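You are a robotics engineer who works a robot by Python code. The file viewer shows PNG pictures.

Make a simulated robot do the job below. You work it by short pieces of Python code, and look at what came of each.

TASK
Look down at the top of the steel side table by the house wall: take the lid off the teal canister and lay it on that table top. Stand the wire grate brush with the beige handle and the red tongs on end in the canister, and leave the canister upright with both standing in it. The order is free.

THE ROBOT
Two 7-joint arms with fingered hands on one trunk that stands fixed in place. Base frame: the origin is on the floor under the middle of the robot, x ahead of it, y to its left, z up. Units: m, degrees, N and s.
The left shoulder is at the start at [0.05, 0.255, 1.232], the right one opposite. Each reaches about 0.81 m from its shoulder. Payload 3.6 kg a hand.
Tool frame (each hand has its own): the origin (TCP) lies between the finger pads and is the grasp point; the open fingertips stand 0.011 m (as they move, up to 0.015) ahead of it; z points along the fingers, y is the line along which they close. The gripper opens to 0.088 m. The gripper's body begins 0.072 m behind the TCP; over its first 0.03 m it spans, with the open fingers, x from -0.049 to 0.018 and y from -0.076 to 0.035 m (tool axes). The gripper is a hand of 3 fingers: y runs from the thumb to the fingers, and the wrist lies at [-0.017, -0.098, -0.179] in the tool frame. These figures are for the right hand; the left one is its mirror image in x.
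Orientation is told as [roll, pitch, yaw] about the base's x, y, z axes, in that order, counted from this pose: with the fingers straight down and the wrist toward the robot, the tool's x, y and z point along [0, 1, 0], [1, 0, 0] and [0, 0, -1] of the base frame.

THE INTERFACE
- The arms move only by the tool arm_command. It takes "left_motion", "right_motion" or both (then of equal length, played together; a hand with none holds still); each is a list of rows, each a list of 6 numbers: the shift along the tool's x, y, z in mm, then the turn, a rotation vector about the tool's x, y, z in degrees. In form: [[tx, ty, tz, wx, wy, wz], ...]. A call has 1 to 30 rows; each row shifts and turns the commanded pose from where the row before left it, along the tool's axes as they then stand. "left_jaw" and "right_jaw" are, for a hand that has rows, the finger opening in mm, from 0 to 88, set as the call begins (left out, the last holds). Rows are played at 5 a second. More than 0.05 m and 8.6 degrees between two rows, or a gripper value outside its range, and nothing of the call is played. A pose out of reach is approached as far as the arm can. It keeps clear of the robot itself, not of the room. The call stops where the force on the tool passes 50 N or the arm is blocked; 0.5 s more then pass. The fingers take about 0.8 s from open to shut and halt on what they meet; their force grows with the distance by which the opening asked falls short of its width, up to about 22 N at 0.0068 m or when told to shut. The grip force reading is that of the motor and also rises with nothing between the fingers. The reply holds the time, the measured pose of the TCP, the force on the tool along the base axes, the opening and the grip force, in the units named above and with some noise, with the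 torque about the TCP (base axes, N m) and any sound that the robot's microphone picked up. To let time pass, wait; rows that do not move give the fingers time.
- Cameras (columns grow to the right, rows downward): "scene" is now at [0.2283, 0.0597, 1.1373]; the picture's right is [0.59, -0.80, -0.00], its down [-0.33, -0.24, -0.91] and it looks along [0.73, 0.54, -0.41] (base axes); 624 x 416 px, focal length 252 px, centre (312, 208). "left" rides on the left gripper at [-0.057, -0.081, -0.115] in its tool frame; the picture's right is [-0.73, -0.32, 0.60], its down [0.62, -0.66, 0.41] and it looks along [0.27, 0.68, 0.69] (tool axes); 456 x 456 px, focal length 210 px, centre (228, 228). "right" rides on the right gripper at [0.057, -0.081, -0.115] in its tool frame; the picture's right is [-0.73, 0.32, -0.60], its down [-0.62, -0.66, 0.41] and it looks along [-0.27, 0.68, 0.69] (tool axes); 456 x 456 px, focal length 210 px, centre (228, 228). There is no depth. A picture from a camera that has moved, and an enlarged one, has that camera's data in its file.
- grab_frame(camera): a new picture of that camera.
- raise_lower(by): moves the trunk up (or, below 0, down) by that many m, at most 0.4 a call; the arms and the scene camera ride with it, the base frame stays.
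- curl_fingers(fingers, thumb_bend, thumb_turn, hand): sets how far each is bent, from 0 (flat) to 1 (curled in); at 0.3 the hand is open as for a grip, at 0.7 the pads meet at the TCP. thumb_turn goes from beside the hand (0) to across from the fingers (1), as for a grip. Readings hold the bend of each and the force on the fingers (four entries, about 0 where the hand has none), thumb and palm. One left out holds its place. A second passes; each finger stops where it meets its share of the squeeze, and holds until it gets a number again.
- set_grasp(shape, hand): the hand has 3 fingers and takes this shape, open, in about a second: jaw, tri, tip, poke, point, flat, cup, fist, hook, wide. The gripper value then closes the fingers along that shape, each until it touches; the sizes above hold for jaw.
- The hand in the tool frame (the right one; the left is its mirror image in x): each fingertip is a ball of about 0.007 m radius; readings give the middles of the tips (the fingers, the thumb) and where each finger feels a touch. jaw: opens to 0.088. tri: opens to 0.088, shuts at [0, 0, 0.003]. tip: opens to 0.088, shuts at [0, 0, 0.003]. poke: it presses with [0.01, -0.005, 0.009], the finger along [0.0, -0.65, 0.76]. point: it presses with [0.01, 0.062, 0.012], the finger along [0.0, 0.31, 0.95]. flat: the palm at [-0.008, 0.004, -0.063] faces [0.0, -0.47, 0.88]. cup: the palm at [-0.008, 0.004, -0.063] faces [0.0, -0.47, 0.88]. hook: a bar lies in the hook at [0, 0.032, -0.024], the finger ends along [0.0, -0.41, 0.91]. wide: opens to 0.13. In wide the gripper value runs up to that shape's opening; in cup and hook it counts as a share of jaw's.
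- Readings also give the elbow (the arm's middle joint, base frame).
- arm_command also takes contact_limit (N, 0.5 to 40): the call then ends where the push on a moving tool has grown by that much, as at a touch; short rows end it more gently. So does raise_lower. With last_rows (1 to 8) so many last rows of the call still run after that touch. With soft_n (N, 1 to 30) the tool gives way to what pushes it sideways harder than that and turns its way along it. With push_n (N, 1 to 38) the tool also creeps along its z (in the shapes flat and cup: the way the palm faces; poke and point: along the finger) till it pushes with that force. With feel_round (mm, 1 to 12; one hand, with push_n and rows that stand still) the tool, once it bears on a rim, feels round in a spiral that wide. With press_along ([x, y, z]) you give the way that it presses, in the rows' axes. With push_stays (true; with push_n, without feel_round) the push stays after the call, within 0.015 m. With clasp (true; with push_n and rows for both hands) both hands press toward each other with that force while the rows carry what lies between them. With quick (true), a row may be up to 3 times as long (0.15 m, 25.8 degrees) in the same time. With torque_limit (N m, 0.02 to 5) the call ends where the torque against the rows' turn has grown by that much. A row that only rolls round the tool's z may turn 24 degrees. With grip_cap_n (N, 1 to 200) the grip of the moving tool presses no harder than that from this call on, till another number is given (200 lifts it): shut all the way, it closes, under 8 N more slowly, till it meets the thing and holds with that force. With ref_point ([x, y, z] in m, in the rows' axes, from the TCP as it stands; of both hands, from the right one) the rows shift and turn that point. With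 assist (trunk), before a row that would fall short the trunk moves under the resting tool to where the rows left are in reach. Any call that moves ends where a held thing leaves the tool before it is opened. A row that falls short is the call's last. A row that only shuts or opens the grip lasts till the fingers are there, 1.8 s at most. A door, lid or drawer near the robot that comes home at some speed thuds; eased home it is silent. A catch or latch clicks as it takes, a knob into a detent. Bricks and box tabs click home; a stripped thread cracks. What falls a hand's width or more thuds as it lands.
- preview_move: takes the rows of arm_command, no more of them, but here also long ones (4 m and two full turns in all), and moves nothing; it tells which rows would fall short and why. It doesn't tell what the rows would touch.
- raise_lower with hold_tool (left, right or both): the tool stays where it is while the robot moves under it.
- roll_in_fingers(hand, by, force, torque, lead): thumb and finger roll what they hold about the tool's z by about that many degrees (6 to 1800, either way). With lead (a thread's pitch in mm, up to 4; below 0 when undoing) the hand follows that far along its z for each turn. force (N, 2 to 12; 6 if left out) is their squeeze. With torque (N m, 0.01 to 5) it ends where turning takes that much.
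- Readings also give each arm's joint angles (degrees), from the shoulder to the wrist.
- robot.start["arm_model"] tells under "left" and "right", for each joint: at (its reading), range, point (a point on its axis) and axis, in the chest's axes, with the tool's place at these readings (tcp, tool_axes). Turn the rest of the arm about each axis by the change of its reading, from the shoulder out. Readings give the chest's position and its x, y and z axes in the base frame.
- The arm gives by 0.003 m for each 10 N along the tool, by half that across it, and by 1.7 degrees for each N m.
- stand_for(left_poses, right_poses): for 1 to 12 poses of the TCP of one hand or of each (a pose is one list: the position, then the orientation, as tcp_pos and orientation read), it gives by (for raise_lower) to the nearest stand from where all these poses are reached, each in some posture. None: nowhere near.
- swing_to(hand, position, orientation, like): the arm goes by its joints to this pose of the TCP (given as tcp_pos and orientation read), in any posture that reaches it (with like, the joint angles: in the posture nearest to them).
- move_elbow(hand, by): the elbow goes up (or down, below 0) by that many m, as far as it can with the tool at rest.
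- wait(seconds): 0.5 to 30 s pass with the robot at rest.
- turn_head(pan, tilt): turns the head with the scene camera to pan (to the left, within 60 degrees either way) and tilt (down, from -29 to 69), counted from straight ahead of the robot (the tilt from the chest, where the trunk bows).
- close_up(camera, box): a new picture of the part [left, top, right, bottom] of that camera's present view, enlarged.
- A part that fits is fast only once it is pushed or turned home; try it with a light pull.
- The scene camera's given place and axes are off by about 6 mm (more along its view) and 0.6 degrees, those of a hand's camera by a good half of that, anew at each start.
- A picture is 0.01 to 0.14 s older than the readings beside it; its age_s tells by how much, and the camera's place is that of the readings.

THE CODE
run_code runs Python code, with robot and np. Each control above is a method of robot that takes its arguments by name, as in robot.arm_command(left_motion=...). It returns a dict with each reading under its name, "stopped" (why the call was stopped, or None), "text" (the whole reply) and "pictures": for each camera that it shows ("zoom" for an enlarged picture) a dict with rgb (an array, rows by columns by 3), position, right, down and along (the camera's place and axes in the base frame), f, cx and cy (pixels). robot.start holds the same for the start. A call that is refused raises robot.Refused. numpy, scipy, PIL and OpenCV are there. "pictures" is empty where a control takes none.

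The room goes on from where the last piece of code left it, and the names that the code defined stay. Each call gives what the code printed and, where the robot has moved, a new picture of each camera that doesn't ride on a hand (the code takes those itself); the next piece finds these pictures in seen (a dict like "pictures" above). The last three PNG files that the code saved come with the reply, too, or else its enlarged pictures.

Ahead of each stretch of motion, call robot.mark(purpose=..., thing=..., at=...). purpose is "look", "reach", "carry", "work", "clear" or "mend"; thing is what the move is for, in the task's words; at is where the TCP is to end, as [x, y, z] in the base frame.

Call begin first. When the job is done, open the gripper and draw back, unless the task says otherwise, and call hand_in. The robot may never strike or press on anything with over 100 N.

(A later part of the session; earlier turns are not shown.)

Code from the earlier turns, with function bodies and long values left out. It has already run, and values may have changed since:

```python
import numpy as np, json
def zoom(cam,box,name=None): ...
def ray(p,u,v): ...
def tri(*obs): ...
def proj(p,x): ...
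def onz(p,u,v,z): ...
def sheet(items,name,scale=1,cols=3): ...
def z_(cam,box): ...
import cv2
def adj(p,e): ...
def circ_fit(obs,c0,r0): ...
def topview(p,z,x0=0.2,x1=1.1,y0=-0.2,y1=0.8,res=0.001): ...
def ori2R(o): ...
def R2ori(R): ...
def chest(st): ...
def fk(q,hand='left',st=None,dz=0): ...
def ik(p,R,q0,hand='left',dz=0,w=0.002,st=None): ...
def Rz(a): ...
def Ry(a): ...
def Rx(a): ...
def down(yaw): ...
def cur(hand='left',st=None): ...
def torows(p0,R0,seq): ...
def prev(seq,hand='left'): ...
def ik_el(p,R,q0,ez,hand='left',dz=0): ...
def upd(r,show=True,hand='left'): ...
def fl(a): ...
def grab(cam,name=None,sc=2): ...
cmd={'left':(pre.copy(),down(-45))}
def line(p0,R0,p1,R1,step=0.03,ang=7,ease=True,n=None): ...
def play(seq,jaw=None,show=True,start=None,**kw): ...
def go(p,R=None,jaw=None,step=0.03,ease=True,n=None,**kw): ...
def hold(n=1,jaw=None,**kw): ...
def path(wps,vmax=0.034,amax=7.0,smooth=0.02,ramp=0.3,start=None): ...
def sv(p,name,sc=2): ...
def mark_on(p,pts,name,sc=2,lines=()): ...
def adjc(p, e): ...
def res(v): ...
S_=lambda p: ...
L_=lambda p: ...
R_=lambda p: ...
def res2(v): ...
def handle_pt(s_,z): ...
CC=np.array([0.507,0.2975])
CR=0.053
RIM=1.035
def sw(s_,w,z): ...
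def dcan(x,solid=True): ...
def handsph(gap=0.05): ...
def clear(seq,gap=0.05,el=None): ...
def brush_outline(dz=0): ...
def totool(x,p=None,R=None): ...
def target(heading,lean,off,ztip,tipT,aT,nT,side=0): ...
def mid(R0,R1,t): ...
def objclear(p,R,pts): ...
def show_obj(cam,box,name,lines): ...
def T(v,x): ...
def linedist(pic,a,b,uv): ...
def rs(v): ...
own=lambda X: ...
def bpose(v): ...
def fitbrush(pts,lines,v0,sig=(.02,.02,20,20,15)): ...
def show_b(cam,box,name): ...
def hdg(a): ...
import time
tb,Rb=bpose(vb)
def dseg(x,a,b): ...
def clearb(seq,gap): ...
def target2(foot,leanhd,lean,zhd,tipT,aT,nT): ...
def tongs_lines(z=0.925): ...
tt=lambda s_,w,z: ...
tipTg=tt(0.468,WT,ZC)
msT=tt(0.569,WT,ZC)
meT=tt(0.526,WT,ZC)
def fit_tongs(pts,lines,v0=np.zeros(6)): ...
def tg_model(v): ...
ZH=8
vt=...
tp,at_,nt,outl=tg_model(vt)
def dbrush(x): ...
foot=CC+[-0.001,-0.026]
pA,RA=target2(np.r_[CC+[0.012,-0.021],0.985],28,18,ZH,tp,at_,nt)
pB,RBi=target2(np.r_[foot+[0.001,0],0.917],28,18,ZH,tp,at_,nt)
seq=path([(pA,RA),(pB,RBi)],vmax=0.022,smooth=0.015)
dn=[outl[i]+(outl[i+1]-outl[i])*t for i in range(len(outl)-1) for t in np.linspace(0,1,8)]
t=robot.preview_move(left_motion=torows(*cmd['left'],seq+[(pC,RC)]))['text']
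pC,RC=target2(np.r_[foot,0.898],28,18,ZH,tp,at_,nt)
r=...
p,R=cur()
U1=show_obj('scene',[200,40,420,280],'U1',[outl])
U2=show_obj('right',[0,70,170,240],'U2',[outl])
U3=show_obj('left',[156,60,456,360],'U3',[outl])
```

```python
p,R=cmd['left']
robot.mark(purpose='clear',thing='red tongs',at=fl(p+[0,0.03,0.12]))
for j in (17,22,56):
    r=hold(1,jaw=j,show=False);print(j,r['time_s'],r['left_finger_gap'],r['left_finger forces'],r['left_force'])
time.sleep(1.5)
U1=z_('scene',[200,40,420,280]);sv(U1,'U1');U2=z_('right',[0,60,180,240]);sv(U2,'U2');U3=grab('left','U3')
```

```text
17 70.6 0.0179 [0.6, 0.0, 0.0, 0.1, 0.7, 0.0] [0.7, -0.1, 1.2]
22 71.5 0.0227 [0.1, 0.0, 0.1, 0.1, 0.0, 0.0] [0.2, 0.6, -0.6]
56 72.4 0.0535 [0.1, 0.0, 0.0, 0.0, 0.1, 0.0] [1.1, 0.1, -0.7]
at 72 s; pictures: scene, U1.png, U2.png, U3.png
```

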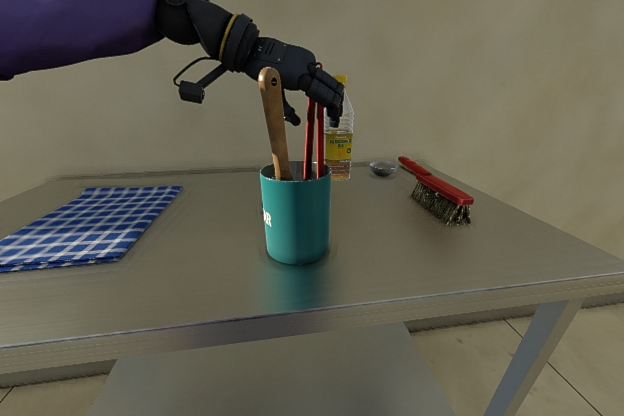

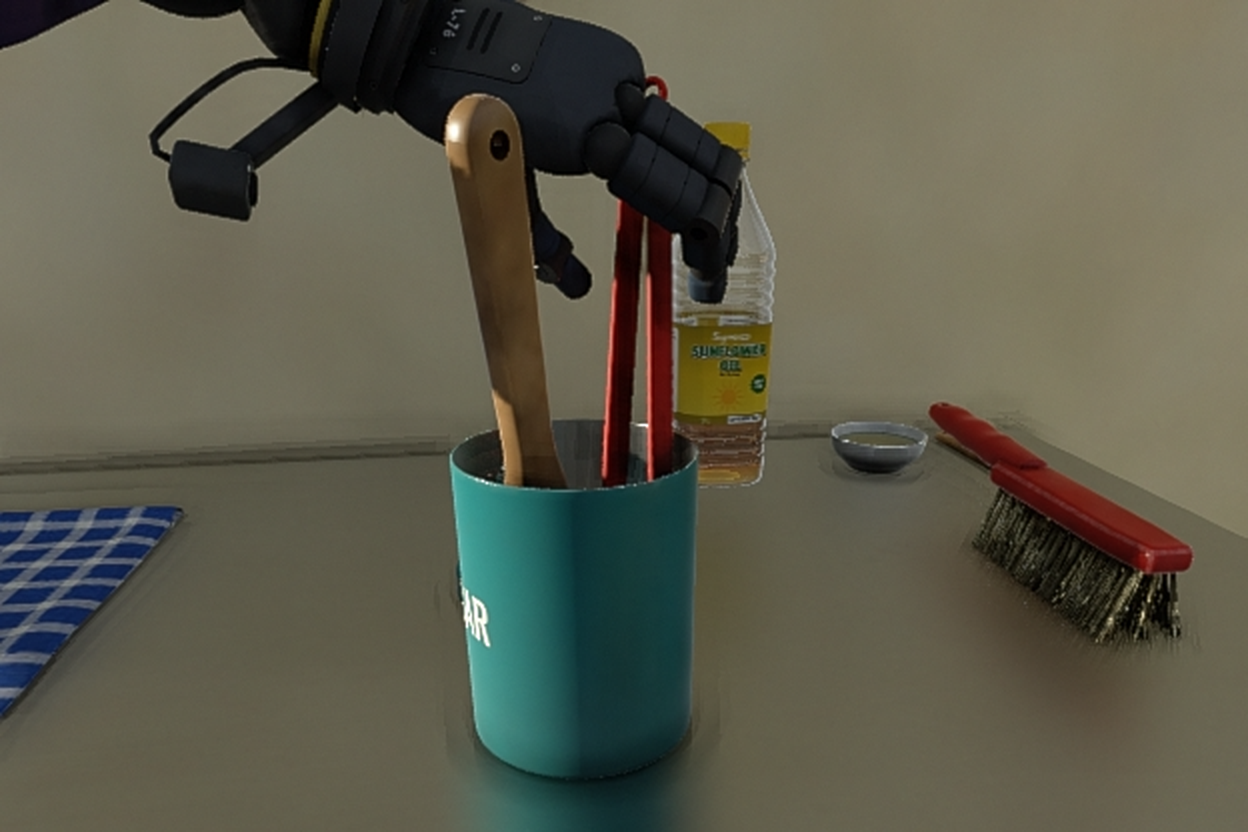

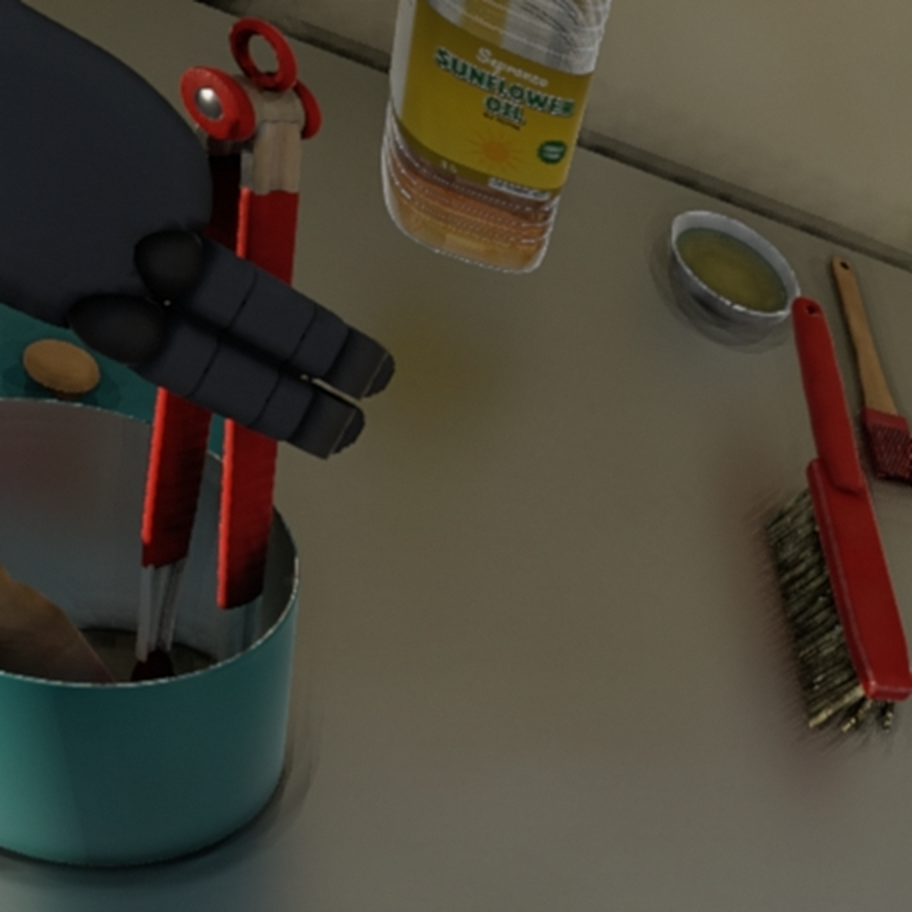

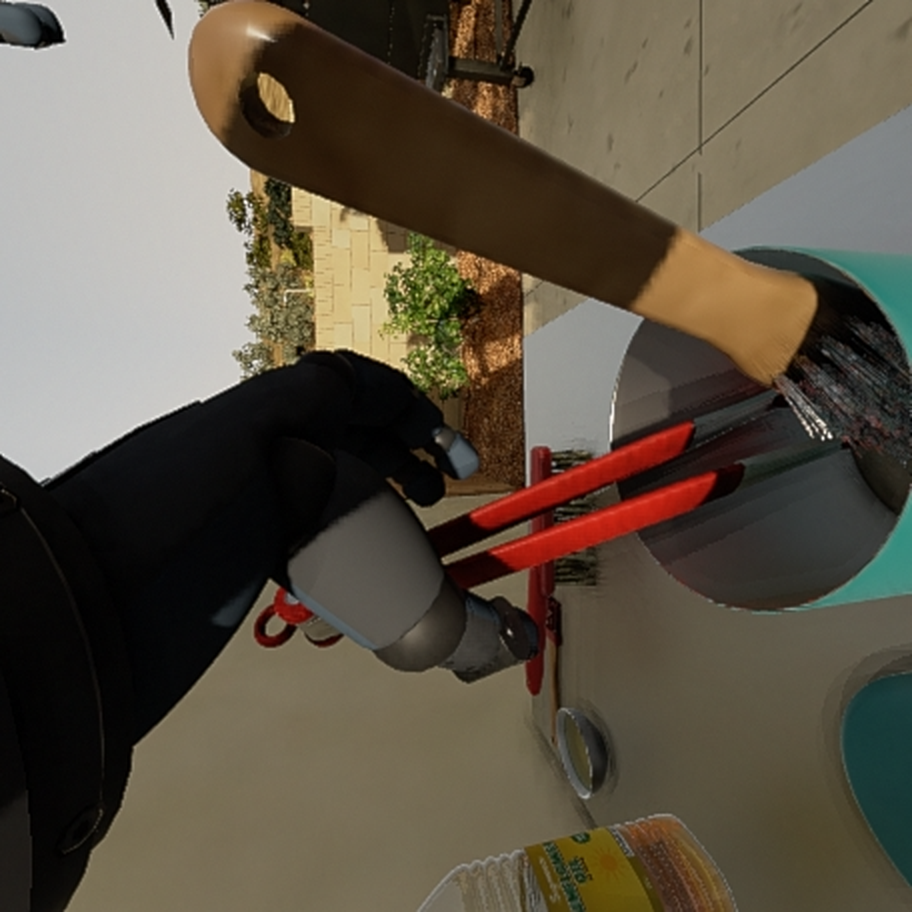

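```python
p0,R0=cmd['left']
end=p0+np.array([-0.05,0.10,0.18])
seq=path([(p0+[0,0.002,0.135],R0),(end,R0)],vmax=0.032,smooth=0.015,ramp=0.3)
a_,b_=p0+R0@tp,p0+R0@(tp+at_*0.282)
for p_,R__ in seq:
    print(np.round(p_,3),clearb([(p_,R__)],0.08)[:2],'tongs %.3f'%min(dseg(p_+R__@np.array(c),a_,b_)-r_-0.012 for c,r_ in handsph(0.08).values()))
t=robot.preview_move(left_motion=torows(p0,R0,seq))['text'];print(t)
if 'every row' in t:
    robot.mark(purpose='clear',thing='red tongs',at=fl(end))
    r=play(seq,jaw=88)
    time.sleep(2)
    V1=z_('scene',[190,40,430,280]);sv(V1,'V1');V2=grab('right','V2');V3=grab('left','V3')
```

```text
[0.556 0.298 1.108] (0.0345, 'palm') tongs 0.024
[0.556 0.298 1.121] (0.0392, 'palm') tongs 0.023
[0.556 0.298 1.142] (0.0495, 'fb') tongs 0.023
[0.556 0.298 1.17 ] (0.0665, 'fb') tongs 0.024
[0.556 0.299 1.199] (0.0885, 'fb') tongs 0.029
[0.555 0.301 1.229] (0.113, 'fb') tongs 0.047
[0.546 0.32  1.248] (0.1183, 'f2') tongs 0.072
[0.533 0.344 1.26 ] (0.1198, 'f2') tongs 0.080
[0.521 0.368 1.27 ] (0.1268, 'f2') tongs 0.095
[0.513 0.384 1.278] (0.1346, 'f2') tongs 0.108
[0.508 0.394 1.283] (0.1406, 'f2') tongs 0.117
[0.506 0.397 1.284] (0.1426, 'f2') tongs 0.119
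every row is in reach
left fingertips at the last pose, as now bent (base frame): [[0.504, 0.362, 1.28], [0.518, 0.365, 1.294], [0.504, 0.434, 1.278]]
{'stopped': None, 'time_s': 75.2, 'left_tcp_pos': [0.5033, 0.3988, 1.2844], 'left_orientation': [44.6, -7.9, -84.4], 'left_force': [0.6, -0.2, 1.0], 'left_moment': [0.04, 0.02, 0.03], 'left_finger_gap': 0.0859, 'left_gripper_force': 0.1, 'left_finger forces': [0.0, 0.0, 0.0, 0.0, 0.0, 0.0], 'left_joint angles': [82.6, 74.9, -41.1, 95.8, 113.6, -70.2, -73.3], 'left_elbow': [0.152, 0.5511, 1.2345], 'chest position': [0.0337, 0.0024, 1.2344]}
at 75 s; pictures: scene, V1.png, V2.png, V3.png
```

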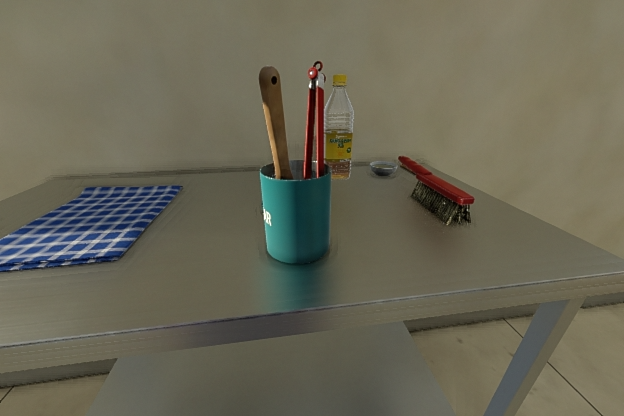

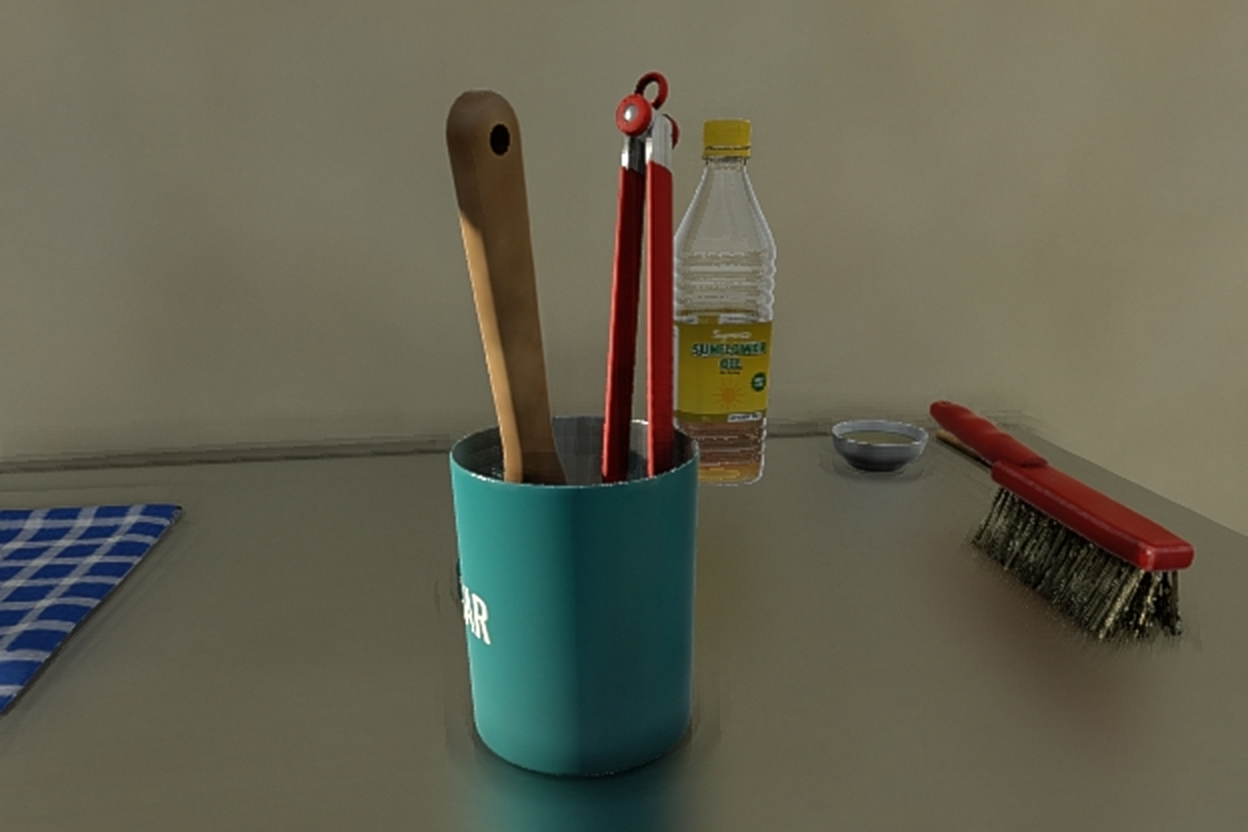

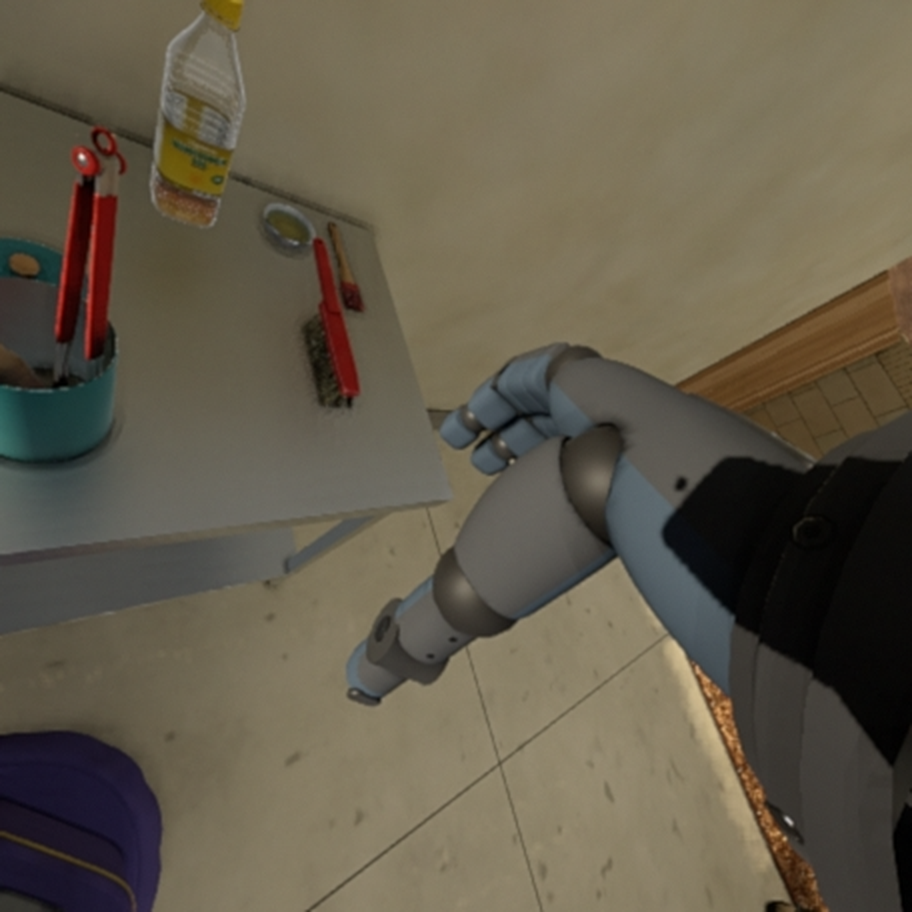

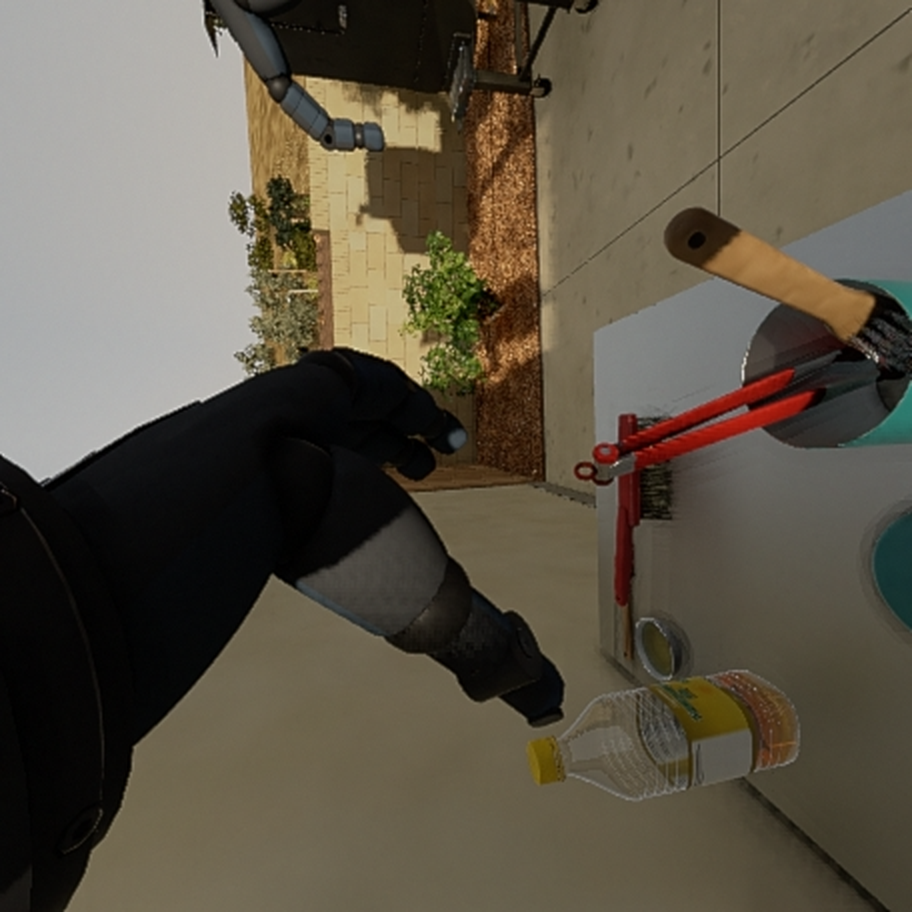

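```python
cap,e=tri((S_(V1),630/2,114/2),(R_(V2),82/2,160/2),(L_(V3),605/2,452/2));print('tongs pivot cap',cap,e)
hl,e=tri((S_(V1),500/2,139/2),(L_(V3),697/2,240/2));print('brush hole',hl,e)
print('lid knob',onz(R_(V2),24/2,263/2,0.944))
V4=z_('scene',[190,40,430,280]);print('picture change',np.abs(cv2.GaussianBlur(V4['rgb'],(7,7),0).astype(float)-cv2.GaussianBlur(V1['rgb'],(7,7),0)).mean())
circ=lambda z:[np.r_[CC+CR*np.array([np.cos(a),np.sin(a)]),z] for a in np.linspace(0,2*np.pi,40)]
mark_on(S_(V4),[],'V4',lines=[circ(RIM),circ(0.904)])
```

```text
tongs pivot cap [0.5649 0.31   1.1631] [1.2, 1.2, 0.9]
brush hole [0.4456 0.2742 1.1485] [3.3, 3.3]
lid knob [0.6059 0.4112 0.944 ]
picture change 0.2843318540433925
at 75 s; pictures: V4.png
```

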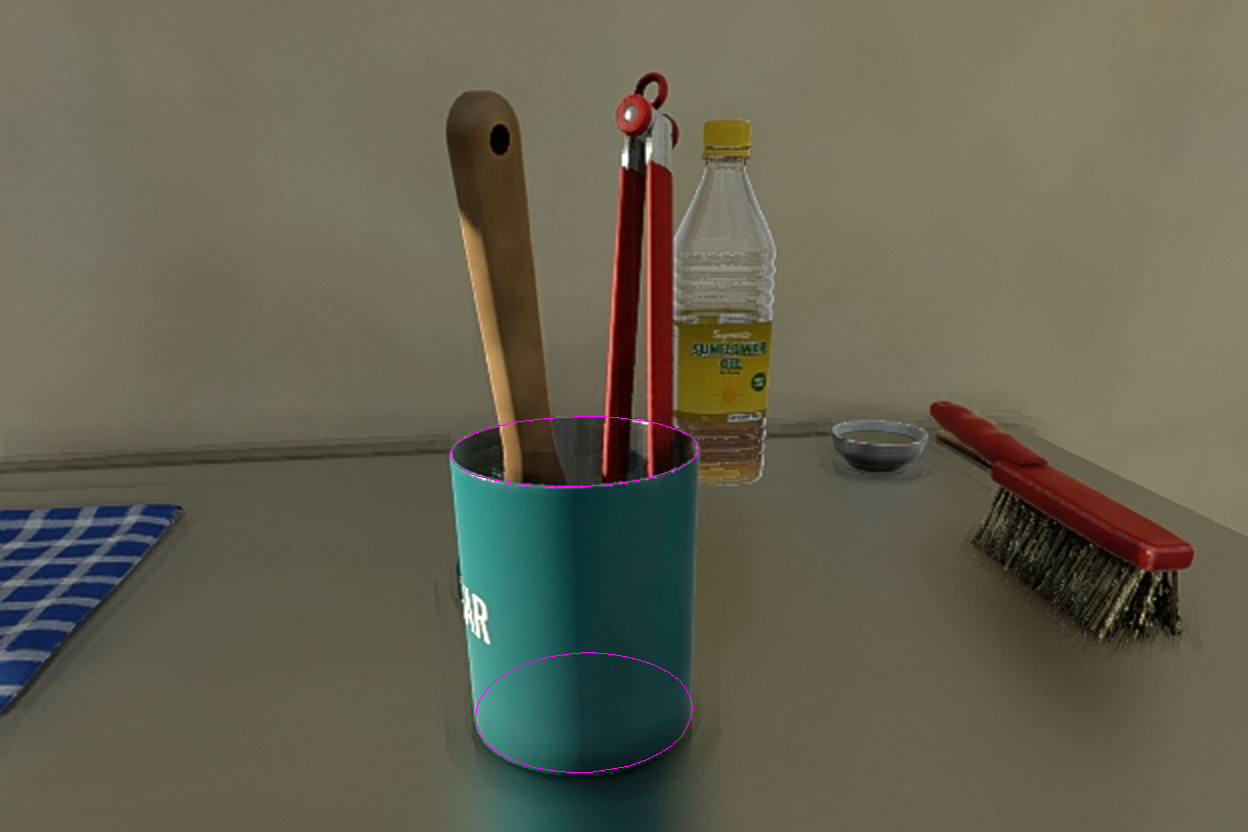

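Request:
hand_in()

```text
Handed in.
```

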